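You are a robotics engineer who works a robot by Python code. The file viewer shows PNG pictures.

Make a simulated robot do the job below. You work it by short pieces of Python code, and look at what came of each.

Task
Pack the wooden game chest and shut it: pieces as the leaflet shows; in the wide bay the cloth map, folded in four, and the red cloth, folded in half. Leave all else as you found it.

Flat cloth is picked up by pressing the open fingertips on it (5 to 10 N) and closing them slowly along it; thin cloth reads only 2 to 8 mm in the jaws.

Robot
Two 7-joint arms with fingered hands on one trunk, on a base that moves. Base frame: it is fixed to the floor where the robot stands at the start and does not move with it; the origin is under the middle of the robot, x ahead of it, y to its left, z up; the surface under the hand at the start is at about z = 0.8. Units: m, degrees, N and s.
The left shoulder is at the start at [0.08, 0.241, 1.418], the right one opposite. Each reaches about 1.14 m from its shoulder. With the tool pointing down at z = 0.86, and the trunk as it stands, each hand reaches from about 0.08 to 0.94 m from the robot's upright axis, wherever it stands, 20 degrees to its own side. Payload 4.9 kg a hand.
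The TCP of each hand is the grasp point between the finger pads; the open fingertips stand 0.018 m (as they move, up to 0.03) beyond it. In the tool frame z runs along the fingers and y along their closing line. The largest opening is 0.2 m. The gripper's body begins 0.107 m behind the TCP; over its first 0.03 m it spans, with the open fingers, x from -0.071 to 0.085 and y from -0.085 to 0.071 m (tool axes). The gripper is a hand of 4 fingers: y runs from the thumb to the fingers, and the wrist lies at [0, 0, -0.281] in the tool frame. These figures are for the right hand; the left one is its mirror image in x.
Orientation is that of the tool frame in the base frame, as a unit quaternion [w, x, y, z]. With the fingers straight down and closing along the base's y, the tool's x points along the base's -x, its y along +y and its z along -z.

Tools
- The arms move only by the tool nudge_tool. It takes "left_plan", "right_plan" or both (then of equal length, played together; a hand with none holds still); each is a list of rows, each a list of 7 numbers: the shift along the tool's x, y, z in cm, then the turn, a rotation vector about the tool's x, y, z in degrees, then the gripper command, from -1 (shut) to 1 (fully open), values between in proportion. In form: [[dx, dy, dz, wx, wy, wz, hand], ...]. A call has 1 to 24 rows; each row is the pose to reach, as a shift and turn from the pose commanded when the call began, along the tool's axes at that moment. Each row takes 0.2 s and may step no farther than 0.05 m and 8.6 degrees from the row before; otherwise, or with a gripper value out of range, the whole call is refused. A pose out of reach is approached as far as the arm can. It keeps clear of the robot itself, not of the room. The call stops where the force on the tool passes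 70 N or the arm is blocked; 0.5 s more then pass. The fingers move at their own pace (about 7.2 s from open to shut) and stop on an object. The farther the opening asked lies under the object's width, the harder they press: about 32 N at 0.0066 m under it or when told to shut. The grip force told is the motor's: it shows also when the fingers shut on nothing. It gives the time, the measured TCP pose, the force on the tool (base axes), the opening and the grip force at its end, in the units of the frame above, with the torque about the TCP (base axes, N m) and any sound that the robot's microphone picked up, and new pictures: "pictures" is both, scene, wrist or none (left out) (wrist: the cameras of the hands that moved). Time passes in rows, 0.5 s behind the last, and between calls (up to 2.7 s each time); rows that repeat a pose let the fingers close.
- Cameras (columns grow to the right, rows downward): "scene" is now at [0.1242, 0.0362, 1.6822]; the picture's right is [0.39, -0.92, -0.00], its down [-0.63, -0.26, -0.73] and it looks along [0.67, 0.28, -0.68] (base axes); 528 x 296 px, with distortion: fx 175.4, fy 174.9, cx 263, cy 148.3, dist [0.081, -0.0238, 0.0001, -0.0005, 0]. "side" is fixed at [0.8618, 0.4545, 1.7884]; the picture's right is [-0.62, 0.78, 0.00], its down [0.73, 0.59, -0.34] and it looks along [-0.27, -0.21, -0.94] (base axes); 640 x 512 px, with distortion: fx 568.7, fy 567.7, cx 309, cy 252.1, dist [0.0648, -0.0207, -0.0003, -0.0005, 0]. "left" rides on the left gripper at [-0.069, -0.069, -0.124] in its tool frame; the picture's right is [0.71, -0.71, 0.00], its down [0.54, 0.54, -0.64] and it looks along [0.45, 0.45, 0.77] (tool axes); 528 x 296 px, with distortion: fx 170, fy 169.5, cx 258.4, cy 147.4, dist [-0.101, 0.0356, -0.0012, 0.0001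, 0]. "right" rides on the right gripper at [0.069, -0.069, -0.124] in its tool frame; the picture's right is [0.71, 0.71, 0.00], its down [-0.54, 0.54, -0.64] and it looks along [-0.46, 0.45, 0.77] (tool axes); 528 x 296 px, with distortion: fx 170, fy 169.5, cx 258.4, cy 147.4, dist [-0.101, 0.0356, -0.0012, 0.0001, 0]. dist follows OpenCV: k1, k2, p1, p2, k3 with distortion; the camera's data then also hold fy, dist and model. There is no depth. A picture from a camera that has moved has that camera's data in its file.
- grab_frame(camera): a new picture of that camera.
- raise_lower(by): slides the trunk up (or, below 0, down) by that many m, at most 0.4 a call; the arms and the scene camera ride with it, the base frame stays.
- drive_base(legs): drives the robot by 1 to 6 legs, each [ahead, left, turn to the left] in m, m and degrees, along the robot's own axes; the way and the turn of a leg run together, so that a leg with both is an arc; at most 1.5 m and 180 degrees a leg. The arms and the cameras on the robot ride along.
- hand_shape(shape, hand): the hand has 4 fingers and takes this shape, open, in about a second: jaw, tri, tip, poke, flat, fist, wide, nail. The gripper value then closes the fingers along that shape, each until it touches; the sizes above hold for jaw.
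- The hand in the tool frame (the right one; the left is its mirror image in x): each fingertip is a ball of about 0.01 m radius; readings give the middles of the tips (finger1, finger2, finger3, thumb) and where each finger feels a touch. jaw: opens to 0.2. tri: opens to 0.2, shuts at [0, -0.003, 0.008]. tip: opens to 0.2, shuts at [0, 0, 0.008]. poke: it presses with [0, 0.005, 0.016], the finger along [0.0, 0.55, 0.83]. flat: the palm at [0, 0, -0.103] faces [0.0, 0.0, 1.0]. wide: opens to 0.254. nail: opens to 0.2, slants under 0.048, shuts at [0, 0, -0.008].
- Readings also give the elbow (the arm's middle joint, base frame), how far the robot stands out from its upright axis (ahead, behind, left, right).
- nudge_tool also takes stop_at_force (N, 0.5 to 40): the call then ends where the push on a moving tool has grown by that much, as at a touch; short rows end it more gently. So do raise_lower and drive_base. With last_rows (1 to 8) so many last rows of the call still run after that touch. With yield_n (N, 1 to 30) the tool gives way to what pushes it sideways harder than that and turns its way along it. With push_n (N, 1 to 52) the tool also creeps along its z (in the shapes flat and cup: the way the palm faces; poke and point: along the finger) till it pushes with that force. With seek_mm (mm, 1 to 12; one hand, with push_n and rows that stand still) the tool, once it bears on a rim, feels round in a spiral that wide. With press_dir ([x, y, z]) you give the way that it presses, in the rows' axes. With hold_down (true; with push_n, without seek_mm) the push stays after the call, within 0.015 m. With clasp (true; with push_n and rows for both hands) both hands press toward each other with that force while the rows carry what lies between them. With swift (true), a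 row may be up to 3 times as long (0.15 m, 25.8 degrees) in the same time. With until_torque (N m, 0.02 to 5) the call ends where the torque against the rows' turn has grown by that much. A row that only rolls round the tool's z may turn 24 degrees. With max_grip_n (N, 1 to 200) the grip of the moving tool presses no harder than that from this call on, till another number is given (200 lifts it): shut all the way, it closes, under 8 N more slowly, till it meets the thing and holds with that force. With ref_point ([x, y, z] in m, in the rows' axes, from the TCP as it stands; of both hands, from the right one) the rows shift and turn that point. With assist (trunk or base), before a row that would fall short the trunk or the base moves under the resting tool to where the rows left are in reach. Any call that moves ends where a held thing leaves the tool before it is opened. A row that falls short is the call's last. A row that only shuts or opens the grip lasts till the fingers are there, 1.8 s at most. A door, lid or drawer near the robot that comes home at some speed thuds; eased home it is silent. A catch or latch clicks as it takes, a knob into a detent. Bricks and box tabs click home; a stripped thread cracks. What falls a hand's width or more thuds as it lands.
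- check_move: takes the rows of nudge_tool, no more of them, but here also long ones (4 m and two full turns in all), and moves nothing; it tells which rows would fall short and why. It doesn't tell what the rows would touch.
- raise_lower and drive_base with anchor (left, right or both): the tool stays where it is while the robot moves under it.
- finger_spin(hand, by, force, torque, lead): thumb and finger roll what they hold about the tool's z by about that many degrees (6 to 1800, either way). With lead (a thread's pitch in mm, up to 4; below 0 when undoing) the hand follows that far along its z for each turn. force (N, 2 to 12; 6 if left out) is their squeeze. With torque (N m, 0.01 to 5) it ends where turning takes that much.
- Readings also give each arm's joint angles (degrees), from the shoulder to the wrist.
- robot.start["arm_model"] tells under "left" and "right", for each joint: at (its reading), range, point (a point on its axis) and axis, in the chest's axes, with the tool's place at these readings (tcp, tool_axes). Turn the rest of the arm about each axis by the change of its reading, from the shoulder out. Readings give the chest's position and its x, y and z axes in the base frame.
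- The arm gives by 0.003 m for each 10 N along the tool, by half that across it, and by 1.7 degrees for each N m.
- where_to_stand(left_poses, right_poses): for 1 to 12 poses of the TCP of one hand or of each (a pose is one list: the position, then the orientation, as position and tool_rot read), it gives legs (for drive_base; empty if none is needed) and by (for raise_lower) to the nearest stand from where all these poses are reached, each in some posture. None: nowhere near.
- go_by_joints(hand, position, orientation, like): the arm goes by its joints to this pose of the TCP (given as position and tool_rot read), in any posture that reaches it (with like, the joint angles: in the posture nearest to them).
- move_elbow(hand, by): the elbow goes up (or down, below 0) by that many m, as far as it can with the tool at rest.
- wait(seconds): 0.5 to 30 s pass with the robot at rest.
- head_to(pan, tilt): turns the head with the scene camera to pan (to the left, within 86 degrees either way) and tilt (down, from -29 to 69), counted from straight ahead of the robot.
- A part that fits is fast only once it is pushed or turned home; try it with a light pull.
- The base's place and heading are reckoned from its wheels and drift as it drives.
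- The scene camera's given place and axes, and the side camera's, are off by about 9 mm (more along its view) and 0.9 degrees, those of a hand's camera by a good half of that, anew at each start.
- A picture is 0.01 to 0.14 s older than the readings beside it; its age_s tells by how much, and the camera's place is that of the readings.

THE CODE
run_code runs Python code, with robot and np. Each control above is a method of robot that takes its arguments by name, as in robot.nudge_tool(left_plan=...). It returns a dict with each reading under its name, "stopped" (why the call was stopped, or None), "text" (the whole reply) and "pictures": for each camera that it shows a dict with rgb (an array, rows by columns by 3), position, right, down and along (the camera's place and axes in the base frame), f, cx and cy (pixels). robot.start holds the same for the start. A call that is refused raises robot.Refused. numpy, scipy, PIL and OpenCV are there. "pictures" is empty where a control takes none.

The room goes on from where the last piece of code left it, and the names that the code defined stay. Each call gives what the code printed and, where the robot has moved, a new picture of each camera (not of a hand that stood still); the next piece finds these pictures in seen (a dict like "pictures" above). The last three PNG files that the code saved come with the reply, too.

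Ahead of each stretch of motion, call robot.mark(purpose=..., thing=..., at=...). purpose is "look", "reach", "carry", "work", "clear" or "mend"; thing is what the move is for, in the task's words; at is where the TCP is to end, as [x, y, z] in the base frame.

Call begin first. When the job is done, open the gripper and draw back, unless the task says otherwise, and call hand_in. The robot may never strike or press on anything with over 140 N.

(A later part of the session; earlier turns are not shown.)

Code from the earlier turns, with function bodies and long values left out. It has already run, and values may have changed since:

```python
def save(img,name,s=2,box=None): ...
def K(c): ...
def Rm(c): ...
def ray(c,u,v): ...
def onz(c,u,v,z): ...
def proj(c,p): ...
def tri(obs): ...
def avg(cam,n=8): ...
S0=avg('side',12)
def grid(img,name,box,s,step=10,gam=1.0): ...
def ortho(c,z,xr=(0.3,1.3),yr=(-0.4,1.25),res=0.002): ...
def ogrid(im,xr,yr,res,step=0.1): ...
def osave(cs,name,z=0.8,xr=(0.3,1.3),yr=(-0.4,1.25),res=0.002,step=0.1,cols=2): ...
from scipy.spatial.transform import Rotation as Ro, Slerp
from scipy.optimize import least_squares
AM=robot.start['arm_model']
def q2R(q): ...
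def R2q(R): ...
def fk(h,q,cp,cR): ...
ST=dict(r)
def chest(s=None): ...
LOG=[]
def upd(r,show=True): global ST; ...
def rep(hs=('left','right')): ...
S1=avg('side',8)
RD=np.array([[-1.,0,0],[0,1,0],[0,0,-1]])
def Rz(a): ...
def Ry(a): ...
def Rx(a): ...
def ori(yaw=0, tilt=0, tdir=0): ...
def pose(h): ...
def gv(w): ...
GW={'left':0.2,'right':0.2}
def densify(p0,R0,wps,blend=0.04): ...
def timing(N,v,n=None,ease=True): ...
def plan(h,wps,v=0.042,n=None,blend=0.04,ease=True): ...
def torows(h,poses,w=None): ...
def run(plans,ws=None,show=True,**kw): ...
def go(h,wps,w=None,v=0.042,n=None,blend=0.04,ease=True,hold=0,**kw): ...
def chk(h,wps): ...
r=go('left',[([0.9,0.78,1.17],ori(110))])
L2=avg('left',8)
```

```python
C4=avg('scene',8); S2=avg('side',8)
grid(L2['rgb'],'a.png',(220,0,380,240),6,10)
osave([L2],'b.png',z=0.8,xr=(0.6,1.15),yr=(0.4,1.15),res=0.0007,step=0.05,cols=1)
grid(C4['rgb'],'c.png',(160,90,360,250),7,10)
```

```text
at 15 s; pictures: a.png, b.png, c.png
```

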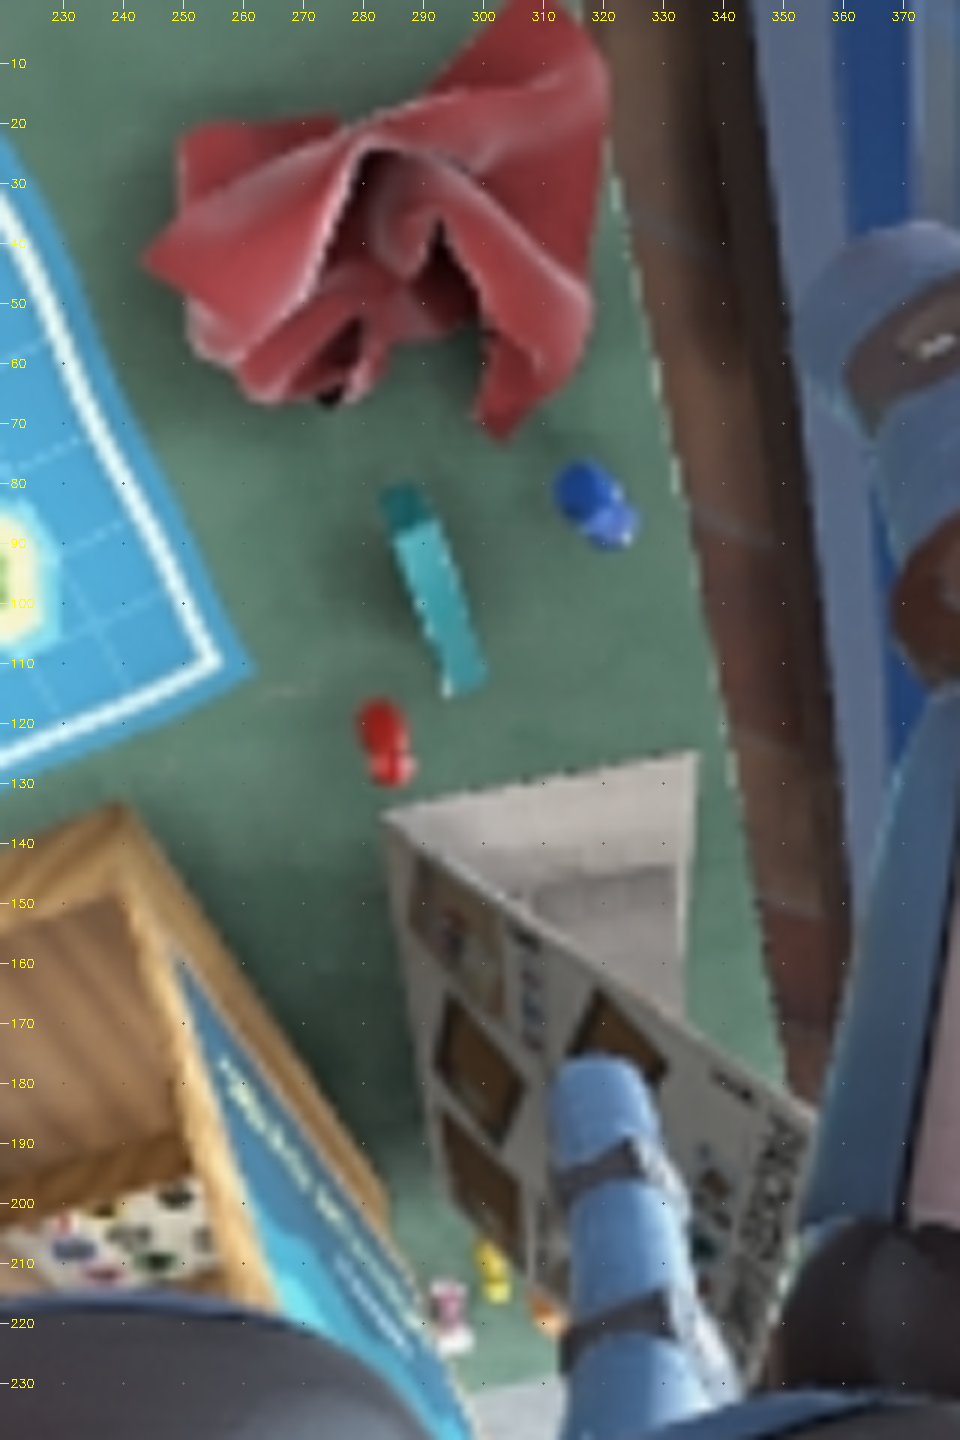

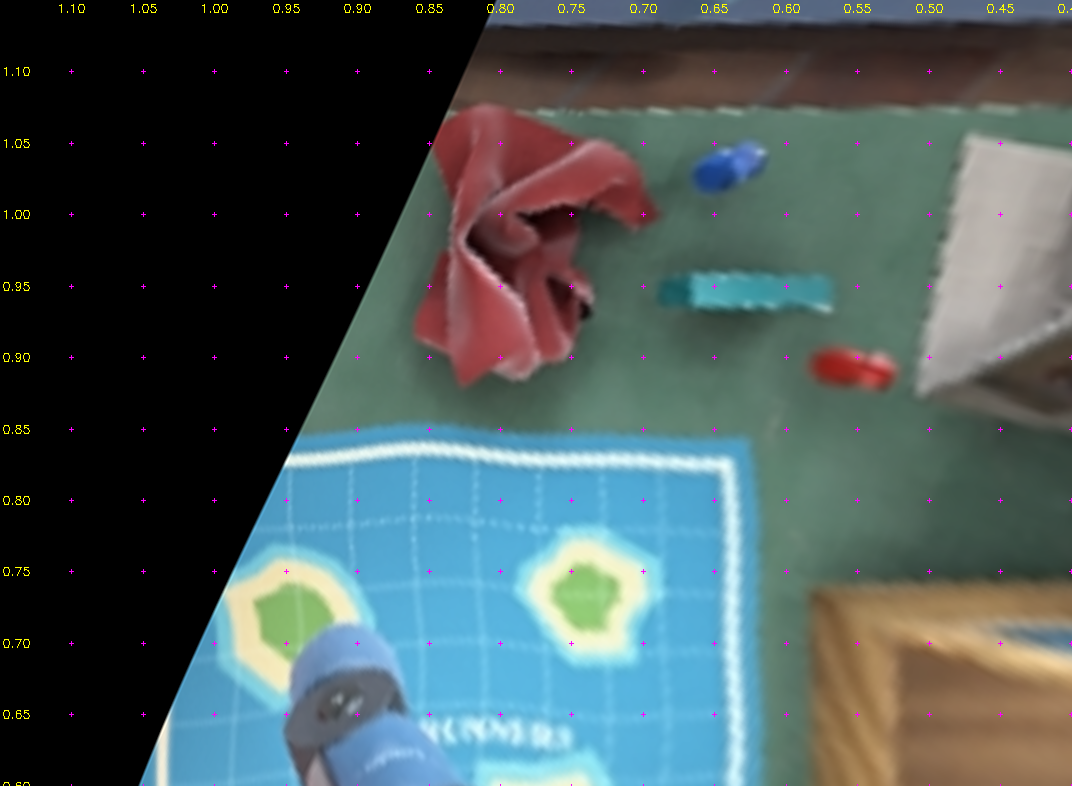

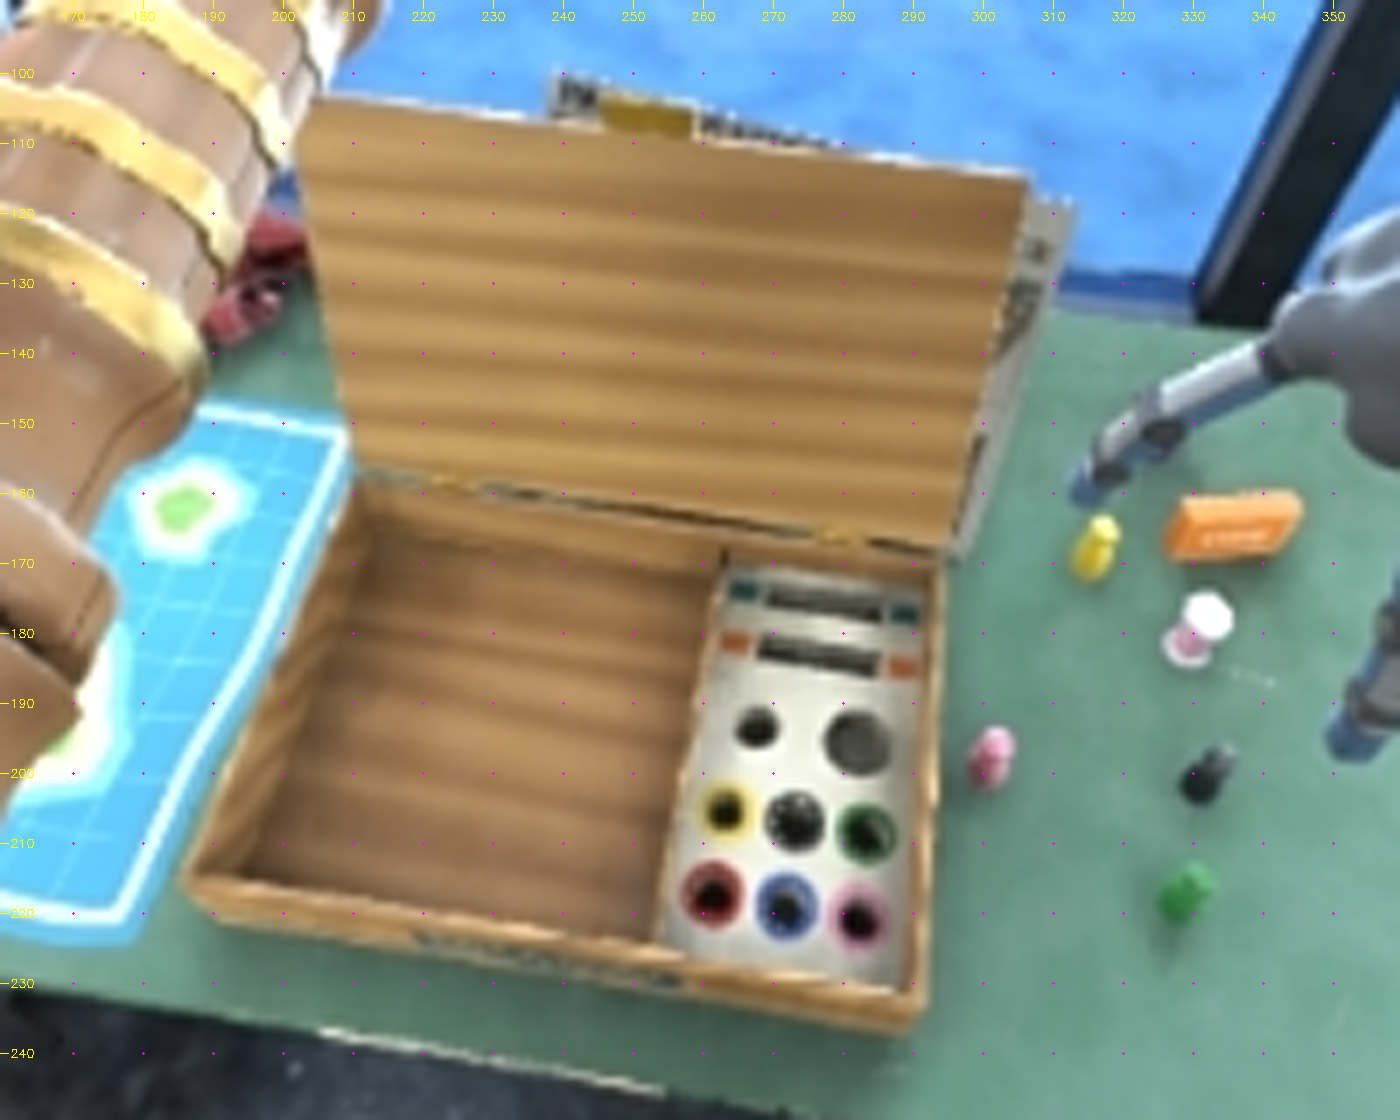

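```python
osave([S0],'a.png',z=0.837,xr=(0.41,0.78),yr=(0.1,0.33),res=0.0003,step=0.02,cols=1)
grid(S1['rgb'],'b.png',(20,0,240,170),6,10)
grid(S0['rgb'],'c.png',(25,190,150,330),9,5)
```

```text
at 15 s; pictures: a.png, b.png, c.png
```

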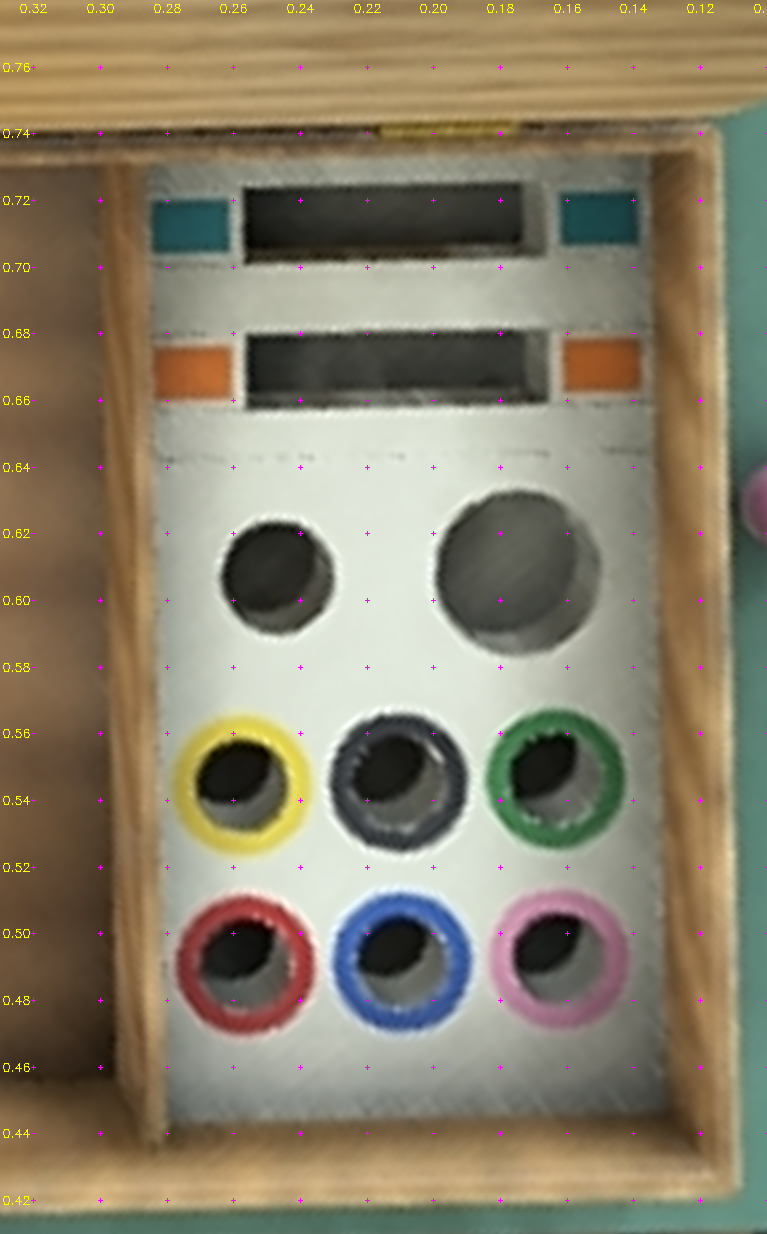

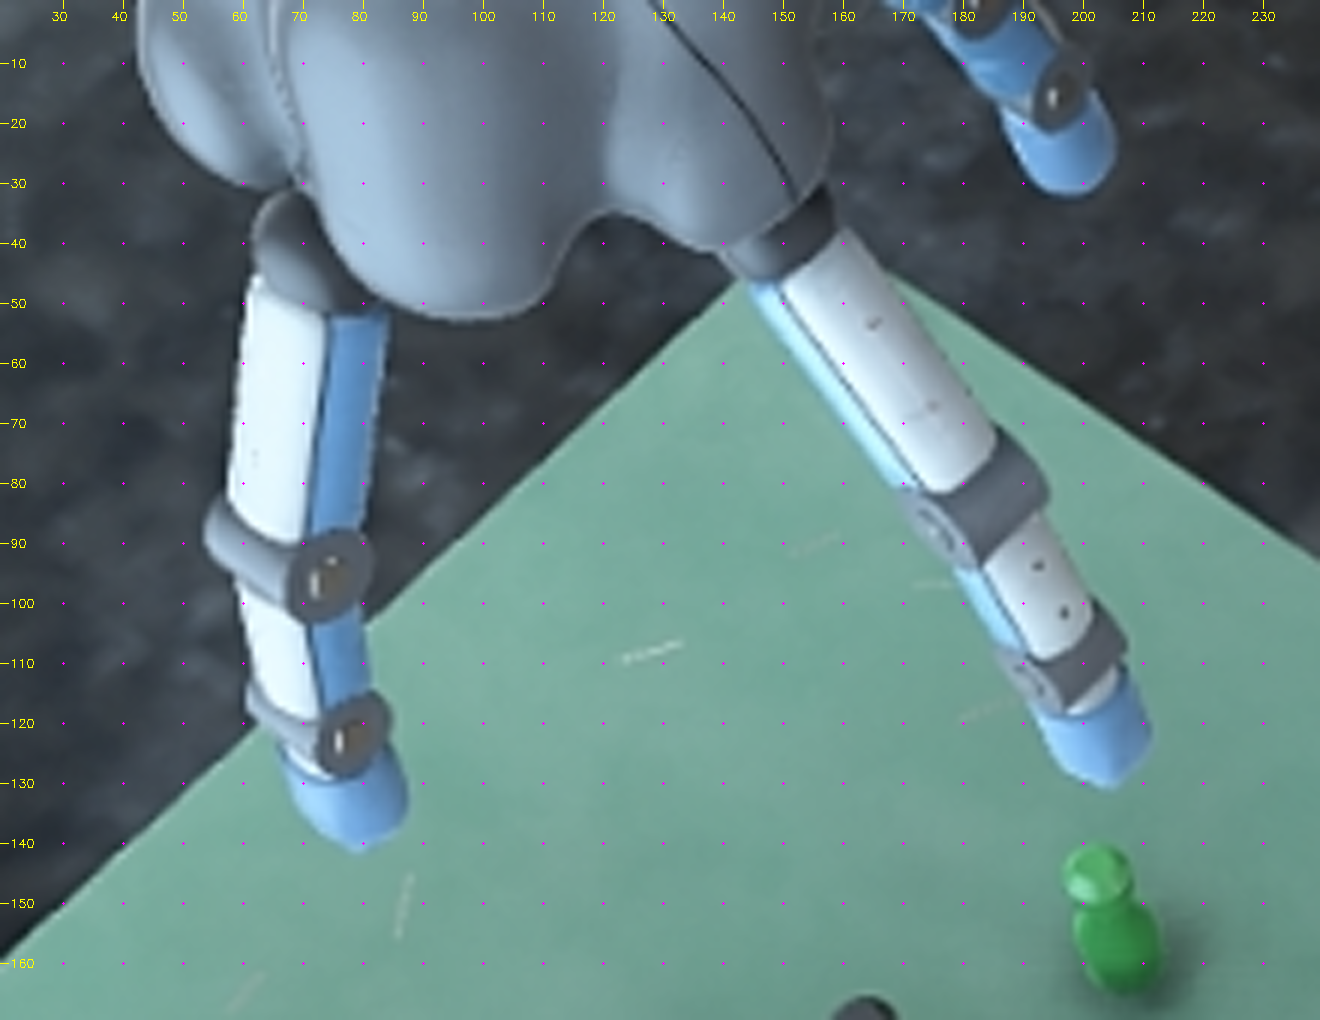

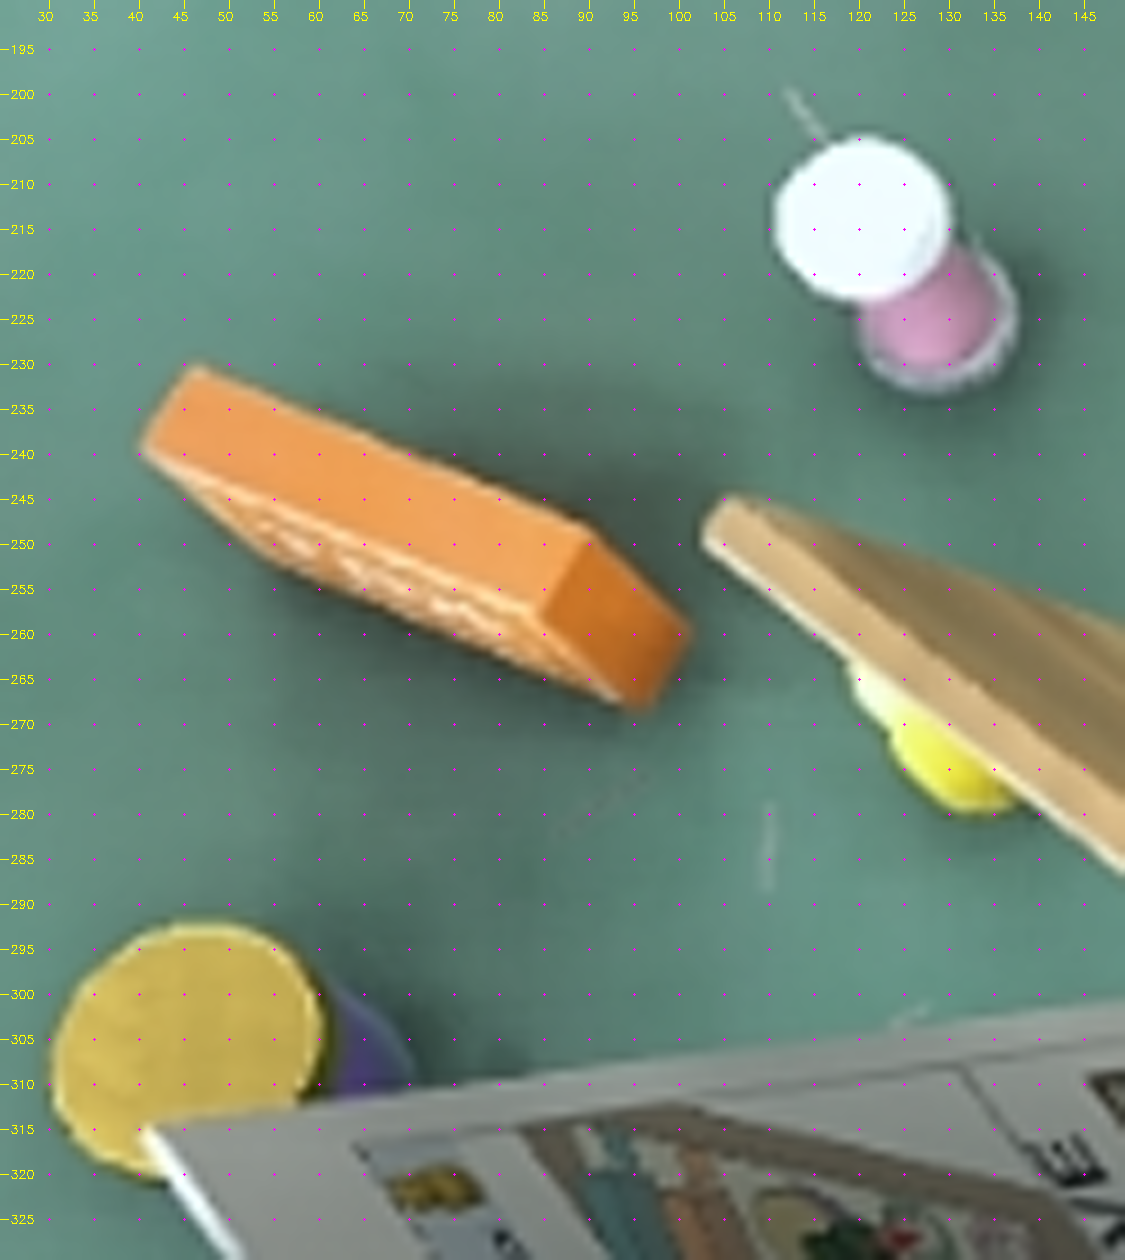

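```python
RNG=np.array(AM['left']['range'])
def fkc(h,q,s=None,base=None):
    cp,cR=chest(s) if base is None else base
    p,R,pts=fk(h,q,cp,cR)
    return p+R@OFF[h][0],R@OFF[h][1],pts
OFF={}
for h in ['left','right']:
    s=robot.start; p,R,pts=fk(h,s[h+'_joint angles'],*chest(s)); Rt=q2R(s[h+'_tool_rot'])
    U,_,Vt=np.linalg.svd(R.T@Rt); OFF[h]=(R.T@(np.array(s[h+'_position'])-p),U@Vt)
for h in ['left','right']:
    p,R,pts=fkc(h,ST[h+'_joint angles']); print(p.round(4),ST[h+'_position'])
def ik(h,p,R,q0,j3=None,base=None):
    def f(q):
        pp,RR,_=fkc(h,q,base=base); e=list((pp-p)*100)+list(Ro.from_matrix(RR.T@R).as_rotvec()*30)
        if j3 is not None: e.append((q[2]-j3)*0.05)
        return np.array(e+list((q-q0)*0.0005))
    q0=np.clip(np.array(q0,float),RNG[:,0]+1,RNG[:,1]-1)
    s=least_squares(f,q0,bounds=(RNG[:,0],RNG[:,1])); return s.x,np.linalg.norm(s.fun[:6])
# obstacles as point clouds
def quad(a,b,c,d,n=25):
    a,b,c,d=map(np.array,(a,b,c,d)); return np.array([(a*(1-s)+b*s)*(1-t)+(d*(1-s)+c*s)*t for s in np.linspace(0,1,n) for t in np.linspace(0,1,n)])
LID=np.vstack([quad([.745,.125,.875],[.738,.585,.875],[.812,.585,1.187],[.82,.125,1.187],35),quad([.757,.125,.872],[.75,.585,.872],[.824,.585,1.184],[.832,.125,1.184],35)])
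LEAF=quad([.80,.11,.8],[.875,.505,.8],[.99,.485,1.12],[.915,.09,1.12],30)
def segd(P,a,b):
    d=b-a; t=np.clip((P-a)@d/(d@d),0,1); return np.linalg.norm(P-a-np.outer(t,d),axis=1).min()
def clear(h,q,P,w=0.06,base=None):
    p,R,pts=fkc(h,q,base=base); sx=-1 if h=='left' else 1
    o=dict(up=segd(P,pts[1],pts[3])-0.065,fore=segd(P,pts[3],pts[5])-0.055,wr=segd(P,pts[5],p-R[:,2]*0.17)-0.055,body=segd(P,p-R[:,2]*0.17,p-R[:,2]*0.135)-0.068,
      cam=segd(P,p+R@[sx*.069,-.069,-.124],p+R@[sx*.04,-.04,-.19])-0.022,
      fing=min(segd(P,p+R@[.05*a,.05*b,-.11],p+R@[(w/2+.01)*a,(w/2+.01)*b,.008]) for a,b in [(1,0),(0,1),(-1,0),(0,-1)])-0.016)
    return {k:round(v,3) for k,v in o.items()}
q0=np.array(ST['left_joint angles'])
for nm,p,R in [('teal',[.947,.645,.85],ori(-45,5,0)),('teal side',[.947,.645,.85],ori(-45,12,-65)),('red',[.893,.57,.855],ori(-45,25,-90)),('blue',[1.028,.652,.855],ori(-45,20,-30)),('slot',[.706,.21,.875],ori(-45,15,0))]:
    for j3 in [0,-45,-85]:
        q,e=ik('left',np.array(p),R,[20,60,j3,60,-j3,-80,30],j3); print(nm,j3,q.round(0),round(e,2),fkc('left',q)[2][3].round(2),clear('left',q,LID),min(clear('left',q,LEAF).values()))
```

```text
[0.8901 0.7874 1.1715] [0.8989, 0.7814, 1.1701]
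[ 0.6276 -0.0246  1.1645] [0.6279, -0.0246, 1.1658]
teal 0 [ 17.  40.  -0.  60.   2. -95.  28.] 0.0 [0.52 0.53 1.1 ] {'up': np.float64(0.2), 'fore': np.float64(-0.027), 'wr': np.float64(0.066), 'body': np.float64(0.087), 'cam': np.float64(0.115), 'fing': np.float64(0.115)} 0.031
teal -45 [ 39.  46. -45.  60.  31. -90.  45.] 0.0 [0.5  0.63 1.13] {'up': np.float64(0.226), 'fore': np.float64(0.004), 'wr': np.float64(0.066), 'body': np.float64(0.087), 'cam': np.float64(0.115), 'fing': np.float64(0.115)} 0.031
teal -85 [ 48.  63. -85.  60.  63. -76.  58.] 0.0 [0.51 0.71 1.22] {'up': np.float64(0.256), 'fore': np.float64(0.023), 'wr': np.float64(0.066), 'body': np.float64(0.087), 'cam': np.float64(0.115), 'fing': np.float64(0.115)} 0.031
teal side 0 [ 21.  43.   0.  54.  12. -96.  26.] 0.0 [0.53 0.56 1.12] {'up': np.float64(0.196), 'fore': np.float64(0.014), 'wr': np.float64(0.102), 'body': np.float64(0.103), 'cam': np.float64(0.119), 'fing': np.float64(0.119)} 0.058
teal side -45 [ 40.  49. -45.  54.  44. -88.  40.] 0.0 [0.51 0.64 1.14] {'up': np.float64(0.229), 'fore': np.float64(0.046), 'wr': np.float64(0.102), 'body': np.float64(0.103), 'cam': np.float64(0.119), 'fing': np.float64(0.119)} 0.058
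teal side -85 [ 49.  64. -85.  54.  77. -72.  49.] 0.0 [0.51 0.71 1.22] {'up': np.float64(0.261), 'fore': np.float64(0.066), 'wr': np.float64(0.102), 'body': np.float64(0.103), 'cam': np.float64(0.119), 'fing': np.float64(0.119)} 0.058
red 0 [  21.   38.    0.   61.   25. -107.   30.] 0.0 [0.5  0.55 1.09] {'up': np.float64(0.217), 'fore': np.float64(0.014), 'wr': np.float64(0.067), 'body': np.float64(0.054), 'cam': np.float64(0.077), 'fing': np.float64(0.066)} 0.03
red -45 [ 43.  44. -45.  61.  54. -96.  43.] 0.0 [0.48 0.64 1.11] {'up': np.float64(0.251), 'fore': np.float64(0.042), 'wr': np.float64(0.067), 'body': np.float64(0.054), 'cam': np.float64(0.077), 'fing': np.float64(0.066)} 0.03
red -85 [ 53.  60. -85.  61.  87. -77.  49.] 0.0 [0.48 0.72 1.2 ] {'up': np.float64(0.287), 'fore': np.float64(0.06), 'wr': np.float64(0.067), 'body': np.float64(0.054), 'cam': np.float64(0.077), 'fing': np.float64(0.066)} 0.03
blue 0 [ 21.  47.   0.  45.  16. -79.  24.] 0.0 [0.55 0.56 1.15] {'up': np.float64(0.181), 'fore': np.float64(0.009), 'wr': np.float64(0.119), 'body': np.float64(0.144), 'cam': np.float64(0.158), 'fing': np.float64(0.177)} 0.073
blue -45 [ 37.  53. -45.  45.  47. -72.  36.] 0.0 [0.53 0.64 1.17] {'up': np.float64(0.208), 'fore': np.float64(0.04), 'wr': np.float64(0.119), 'body': np.float64(0.144), 'cam': np.float64(0.158), 'fing': np.float64(0.177)} 0.073
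blue -85 [ 44.  65. -85.  45.  80. -58.  44.] 0.0 [0.54 0.69 1.23] {'up': np.float64(0.229), 'fore': np.float64(0.059), 'wr': np.float64(0.119), 'body': np.float64(0.144), 'cam': np.float64(0.158), 'fing': np.float64(0.177)} 0.073
slot 0 [ -28.    6.   -0.  114.   -7. -106.   71.] 0.0 [0.29 0.4  0.98] {'up': np.float64(0.394), 'fore': np.float64(0.123), 'wr': np.float64(0.063), 'body': np.float64(0.033), 'cam': np.float64(0.076), 'fing': np.float64(-0.007)} 0.082
slot -45 [  13.    9.  -45.  114.   -2. -107.   77.] 0.0 [0.31 0.43 0.98] {'up': np.float64(0.374), 'fore': np.float64(0.123), 'wr': np.float64(0.063), 'body': np.float64(0.033), 'cam': np.float64(0.076), 'fing': np.float64(-0.007)} 0.082
slot -85 [  40.   26.  -85.  114.   16. -104.   98.] 0.0 [0.4  0.53 1.02] {'up': np.float64(0.302), 'fore': np.float64(0.123), 'wr': np.float64(0.063), 'body': np.float64(0.033), 'cam': np.float64(0.076), 'fing': np.float64(-0.007)} 0.082
at 15 s; pictures: none, as the robot has not moved
```

```python
def jpath(h,qa,qb,w=0.2):
    pa=fkc(h,qa)[0]; pb=fkc(h,qb)[0]; dev=0; out=[]
    for t in np.linspace(0,1,11):
        q=qa+(qb-qa)*t; p,R,pts=fkc(h,q); d=segd(p[None],pa,pb); dev=max(dev,d)
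        out.append((round(t,1),p.round(2).tolist(),'tilt',round(np.degrees(np.arccos(-R[2,2]))),'elb',pts[3].round(2).tolist(),float(min(clear(h,q,LID,w).values())),float(min(clear(h,q,LEAF,w).values()))))
    print('dev',round(dev,3))
    for o in out[::2]: print('  ',*o)
for tgt,R,j3 in [([.90,.78,1.0],ori(-45,12,-65),-50),([.90,.78,1.0],ori(-45,12,-65),-80)]:
    q1,e=ik('left',np.array(tgt),R,[20,60,j3,60,-j3,-80,30],j3); print(q1.round(0),e); jpath('left',q0,q1)
qa,e=ik('left',np.array([.91,.79,1.08]),ori(30,12,-30),[20,60,0,60,0,-80,60],10); print(qa.round(0),e); jpath('left',q0,qa)
qb,e=ik('left',np.array([.92,.74,1.0]),ori(-45,12,-65),[20,60,-70,60,70,-80,30],-75); print(qb.round(0),e); jpath('left',qa,qb)
```

```text
[  54.   59.  -50.   62.   54. -100.   37.] 2.2101248533477812e-05
dev 0.313
   0.0 [0.89, 0.79, 1.17] tilt 1 elb [0.66, 0.43, 1.44] 0.129 0.197
   0.2 [0.92, 0.94, 1.31] tilt 23 elb [0.66, 0.52, 1.4] 0.203 0.371
   0.4 [0.96, 0.98, 1.4] tilt 38 elb [0.63, 0.6, 1.37] 0.19 0.385
   0.6 [1.0, 0.95, 1.37] tilt 39 elb [0.59, 0.66, 1.32] 0.204 0.415
   0.8 [1.0, 0.87, 1.21] tilt 25 elb [0.54, 0.71, 1.27] 0.219 0.275
   1.0 [0.9, 0.78, 1.0] tilt 12 elb [0.47, 0.74, 1.21] 0.107 0.197
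[ 61.  72. -80.  62.  81. -85.  44.] 2.8805804831737774e-05
dev 0.456
   0.0 [0.89, 0.79, 1.17] tilt 1 elb [0.66, 0.43, 1.44] 0.129 0.197
   0.2 [0.94, 0.96, 1.4] tilt 34 elb [0.65, 0.53, 1.43] 0.225 0.394
   0.4 [0.99, 0.96, 1.57] tilt 56 elb [0.63, 0.61, 1.41] 0.228 0.418
   0.6 [1.07, 0.88, 1.53] tilt 55 elb [0.59, 0.68, 1.38] 0.248 0.454
   0.8 [1.06, 0.81, 1.29] tilt 34 elb [0.53, 0.74, 1.34] 0.237 0.25
   1.0 [0.9, 0.78, 1.0] tilt 12 elb [0.46, 0.79, 1.29] 0.107 0.197
[  15.   54.   28.   72.  -13. -115.   80.] 0.6895232882991004
dev 0.08
   0.0 [0.89, 0.79, 1.17] tilt 1 elb [0.66, 0.43, 1.44] 0.129 0.197
   0.2 [0.89, 0.84, 1.17] tilt 6 elb [0.66, 0.47, 1.39] 0.154 0.242
   0.4 [0.9, 0.86, 1.17] tilt 10 elb [0.65, 0.49, 1.33] 0.153 0.269
   0.6 [0.91, 0.86, 1.16] tilt 13 elb [0.64, 0.52, 1.28] 0.128 0.279
   0.8 [0.92, 0.84, 1.13] tilt 13 elb [0.61, 0.54, 1.23] 0.112 0.272
   1.0 [0.91, 0.79, 1.08] tilt 12 elb [0.58, 0.55, 1.18] 0.101 0.194
[ 58.  70. -75.  63.  76. -88.  47.] 2.7134904345738047e-05
dev 0.166
   0.0 [0.91, 0.79, 1.08] tilt 12 elb [0.58, 0.55, 1.18] 0.101 0.194
   0.2 [0.99, 0.78, 1.16] tilt 20 elb [0.58, 0.6, 1.21] 0.124 0.177
   0.4 [1.02, 0.75, 1.19] tilt 24 elb [0.57, 0.65, 1.23] 0.146 0.153
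   0.6 [1.03, 0.72, 1.16] tilt 22 elb [0.54, 0.69, 1.25] 0.148 0.126
   0.8 [0.99, 0.72, 1.09] tilt 16 elb [0.51, 0.73, 1.26] 0.117 0.133
   1.0 [0.92, 0.74, 1.0] tilt 12 elb [0.47, 0.77, 1.27] 0.082 0.161
at 15 s; pictures: none, as the robot has not moved
```

```python
for pa,pb in [([.95,.79,1.04],[.975,.72,1.0]),([.96,.78,1.03],[.99,.72,1.0])]:
  for j3b in [-55,-75]:
    qa,e=ik('left',np.array(pa),ori(20),[0,85,85,40,-85,-80,60],85); print(qa.round(0),round(e,3),clear('left',qa,LID))
    qb,e=ik('left',np.array(pb),ori(-45,10,-70),[20,60,-70,60,70,-80,30],j3b); print(qb.round(0),round(e,3)); jpath('left',qa,qb,0.08)
```

```text
[  1.  80.  85.  51. -79. -88.  58.] 0.0 {'up': np.float64(0.16), 'fore': np.float64(0.102), 'wr': np.float64(0.187), 'body': np.float64(0.173), 'cam': np.float64(0.236), 'fing': np.float64(0.19)}
[ 43.  66. -55.  47.  59. -94.  40.] 0.0
dev 0.268
   0.0 [0.95, 0.79, 1.04] tilt 0 elb [0.66, 0.49, 1.35] 0.102 0.236
   0.2 [1.01, 0.88, 1.17] tilt 18 elb [0.64, 0.55, 1.34] 0.152 0.337
   0.4 [1.05, 0.89, 1.25] tilt 29 elb [0.63, 0.59, 1.34] 0.171 0.365
   0.6 [1.08, 0.84, 1.25] tilt 29 elb [0.61, 0.63, 1.32] 0.176 0.327
   0.8 [1.06, 0.78, 1.15] tilt 20 elb [0.58, 0.67, 1.29] 0.16 0.23
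   1.0 [0.98, 0.72, 1.0] tilt 10 elb [0.54, 0.7, 1.26] 0.125 0.14
[  1.  80.  85.  51. -79. -88.  58.] 0.0 {'up': np.float64(0.16), 'fore': np.float64(0.102), 'wr': np.float64(0.187), 'body': np.float64(0.173), 'cam': np.float64(0.236), 'fing': np.float64(0.19)}
[ 47.  73. -75.  47.  77. -86.  43.] 0.0
dev 0.352
   0.0 [0.95, 0.79, 1.04] tilt 0 elb [0.66, 0.49, 1.35] 0.102 0.236
   0.2 [1.03, 0.89, 1.21] tilt 23 elb [0.65, 0.55, 1.36] 0.169 0.35
   0.4 [1.09, 0.88, 1.33] tilt 37 elb [0.63, 0.6, 1.36] 0.186 0.382
   0.6 [1.12, 0.81, 1.32] tilt 37 elb [0.61, 0.64, 1.35] 0.201 0.341
   0.8 [1.1, 0.74, 1.19] tilt 24 elb [0.58, 0.68, 1.33] 0.182 0.223
   1.0 [0.98, 0.72, 1.0] tilt 10 elb [0.54, 0.72, 1.3] 0.139 0.14
[  2.  80.  85.  48. -79. -87.  60.] 0.0 {'up': np.float64(0.158), 'fore': np.float64(0.094), 'wr': np.float64(0.183), 'body': np.float64(0.17), 'cam': np.float64(0.234), 'fing': np.float64(0.187)}
[ 40.  68. -55.  41.  60. -92.  38.] 0.0
dev 0.257
   0.0 [0.96, 0.78, 1.03] tilt 0 elb [0.65, 0.49, 1.34] 0.094 0.227
   0.2 [1.02, 0.86, 1.15] tilt 17 elb [0.65, 0.54, 1.34] 0.146 0.316
   0.4 [1.07, 0.86, 1.23] tilt 27 elb [0.63, 0.59, 1.34] 0.166 0.341
   0.6 [1.1, 0.82, 1.23] tilt 27 elb [0.61, 0.62, 1.33] 0.168 0.299
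   0.8 [1.08, 0.76, 1.14] tilt 19 elb [0.59, 0.65, 1.3] 0.15 0.215
   1.0 [0.99, 0.72, 1.0] tilt 10 elb [0.56, 0.69, 1.28] 0.12 0.138
[  2.  80.  85.  48. -79. -87.  60.] 0.0 {'up': np.float64(0.158), 'fore': np.float64(0.094), 'wr': np.float64(0.183), 'body': np.float64(0.17), 'cam': np.float64(0.234), 'fing': np.float64(0.187)}
[ 43.  75. -75.  41.  79. -85.  41.] 0.0
dev 0.333
   0.0 [0.96, 0.78, 1.03] tilt 0 elb [0.65, 0.49, 1.34] 0.094 0.227
   0.2 [1.04, 0.87, 1.2] tilt 22 elb [0.65, 0.55, 1.36] 0.161 0.332
   0.4 [1.11, 0.85, 1.31] tilt 35 elb [0.63, 0.59, 1.36] 0.184 0.365
   0.6 [1.14, 0.78, 1.29] tilt 34 elb [0.62, 0.63, 1.35] 0.191 0.308
   0.8 [1.1, 0.73, 1.17] tilt 22 elb [0.59, 0.67, 1.34] 0.169 0.208
   1.0 [0.99, 0.72, 1.0] tilt 10 elb [0.56, 0.71, 1.31] 0.136 0.138
at 15 s; pictures: none, as the robot has not moved
```

```python
robot.mark(purpose="reach",thing="teal deck",at=[0.947,0.645,0.85])
r=go('left',[([0.90,0.79,1.05],ori(40,5,0))],w=0.05)
L3=avg('left',6); ST3=dict(ST)
qn=np.array(ST['left_joint angles'])
pA,RA=np.array([.93,.76,1.0]),ori(0,12,-20)
qa,e=ik('left',pA,RA,[20,60,0,60,0,-80,60],0); print(qa.round(0),e); jpath('left',qn,qa,0.12)
pB,RB=np.array([.945,.68,.95]),ori(-45,10,-65)
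qb,e=ik('left',pB,RB,[20,60,-70,60,70,-80,30],-70); print(qb.round(0),e); jpath('left',qa,qb,0.08)
```

```text
t 17.8 stopped: None base [0.1309, 0.1988, -0.3] chest [0.1412, 0.1972, 1.4162]
left [0.9, 0.7898, 1.0502] [0.04, -0.341, 0.939, -0.014] F [0.2, -1.7, 1.0] w 0.052 g 0.0 q [-5.6, 85.5, 94.7, 71.1, -82.5, -82.1, 63.8] elb [0.663, 0.434, 1.378]
[  28.   45.    0.   71.    9. -108.   66.] 2.3343834798438038e-05
dev 0.181
   0.0 [0.9, 0.79, 1.05] tilt 5 elb [0.66, 0.43, 1.38] 0.121 0.235
   0.2 [0.9, 0.89, 1.11] tilt 15 elb [0.65, 0.48, 1.33] 0.134 0.322
   0.4 [0.92, 0.94, 1.15] tilt 22 elb [0.63, 0.53, 1.28] 0.13 0.328
   0.6 [0.94, 0.92, 1.15] tilt 25 elb [0.6, 0.56, 1.23] 0.127 0.339
   0.8 [0.95, 0.86, 1.1] tilt 20 elb [0.57, 0.59, 1.18] 0.122 0.288
   1.0 [0.93, 0.76, 1.0] tilt 12 elb [0.52, 0.6, 1.13] 0.096 0.181
[ 51.  64. -70.  61.  66. -88.  50.] 2.7567061228943884e-05
dev 0.091
   0.0 [0.93, 0.76, 1.0] tilt 12 elb [0.52, 0.6, 1.13] 0.096 0.195
   0.2 [0.97, 0.73, 1.03] tilt 15 elb [0.53, 0.62, 1.15] 0.087 0.153
   0.4 [0.99, 0.69, 1.04] tilt 16 elb [0.53, 0.65, 1.17] 0.083 0.119
   0.6 [1.0, 0.67, 1.02] tilt 15 elb [0.52, 0.67, 1.19] 0.082 0.092
   0.8 [0.98, 0.67, 0.99] tilt 12 elb [0.52, 0.7, 1.21] 0.084 0.084
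   1.0 [0.95, 0.68, 0.95] tilt 10 elb [0.5, 0.73, 1.23] 0.095 0.1
at 18 s; pictures: scene, left, side
```

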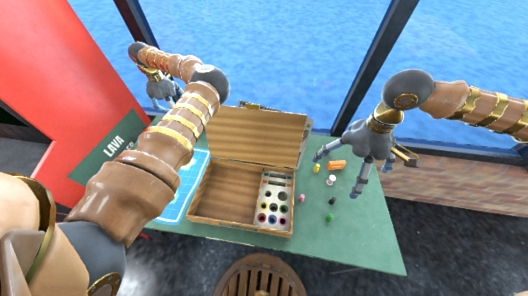

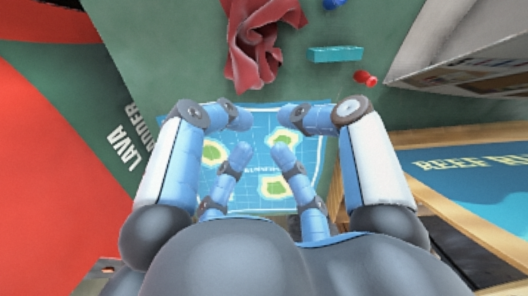

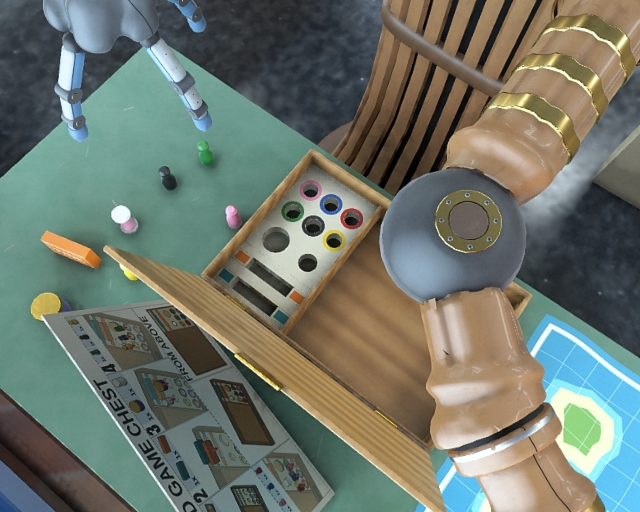

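```python
def gbj(h,p,R,q):
    return upd(robot.go_by_joints(hand=h,position=[float(x) for x in p],orientation=R2q(R),like=[float(x) for x in q]))
qa,e=ik('left',pA,RA,[20,60,0,60,0,-80,60],12)
r=gbj('left',pA,RA,qa); print(r['text'][:200])
if abs(ST['left_joint angles'][2]-12)<25 and not r['stopped']:
    L4=avg('left',6); ST4=dict(ST)
    pB=np.array([.945,.665,.95]); qb,e=ik('left',pB,RB,[20,60,-70,60,70,-80,30],-72)
    r=gbj('left',pB,RB,qb)
    L5=avg('left',8); ST5=dict(ST); save(L5['rgb'],'a.png',3); save(L4['rgb'],'b.png',3); save(L3['rgb'],'c.png',3)
```

```text
t 22.2 stopped: None base [0.1309, 0.1988, -0.3] chest [0.1407, 0.1978, 1.4174]
left [0.9299, 0.7606, 0.9996] [0.098, 0.0, 0.994, -0.037] F [0.6, -0.1, 0.4] w 0.0498 g 0.1 q [21.9, 46.1, 10.8, 70.2, 1.7, -107.8, 60.9] elb [0.538, 0.575, 1.137]
right [0.628, -0.0242, 1.1659] [-0.001, 0.003, 1.0, 0.0] F [-0.3, -0.2, 1.1] w 0.1999 g 0.1 q [59.9, 91.7, -86.0, 134.5, 93.9, -91.6, -15.2] elb [0.471, -0.411, 1.434]
clock: 22.2
left_position: [0.9299, 0.7606, 0.9996]
left_tool_rot: [0.098, 0.0, 0.994, -0.037]
left_contact_force: [0.6, -0.1, 0.4]
left_moment: [0.07, 0.27, -0.17]
left_width: 0.0498
left_grip_force:
t 26.2 stopped: None base [0.1309, 0.1988, -0.3] chest [0.1407, 0.1982, 1.4166]
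left [0.9452, 0.665, 0.9501] [0.063, 0.38, 0.921, -0.06] F [0.5, -2.0, 0.6] w 0.0498 g 0.1 q [50.8, 64.4, -72.8, 62.8, 68.0, -86.8, 52.8] elb [0.505, 0.729, 1.235]
right [0.628, -0.0238, 1.1658] [-0.001, 0.003, 1.0, 0.0] F [-0.7, -1.2, 0.7] w 0.1999 g 0.0 q [59.9, 91.8, -85.9, 134.4, 94.0, -91.7, -15.2] elb [0.471, -0.411, 1.434]
at 26 s; pictures: scene, left, side, a.png, b.png, c.png
```

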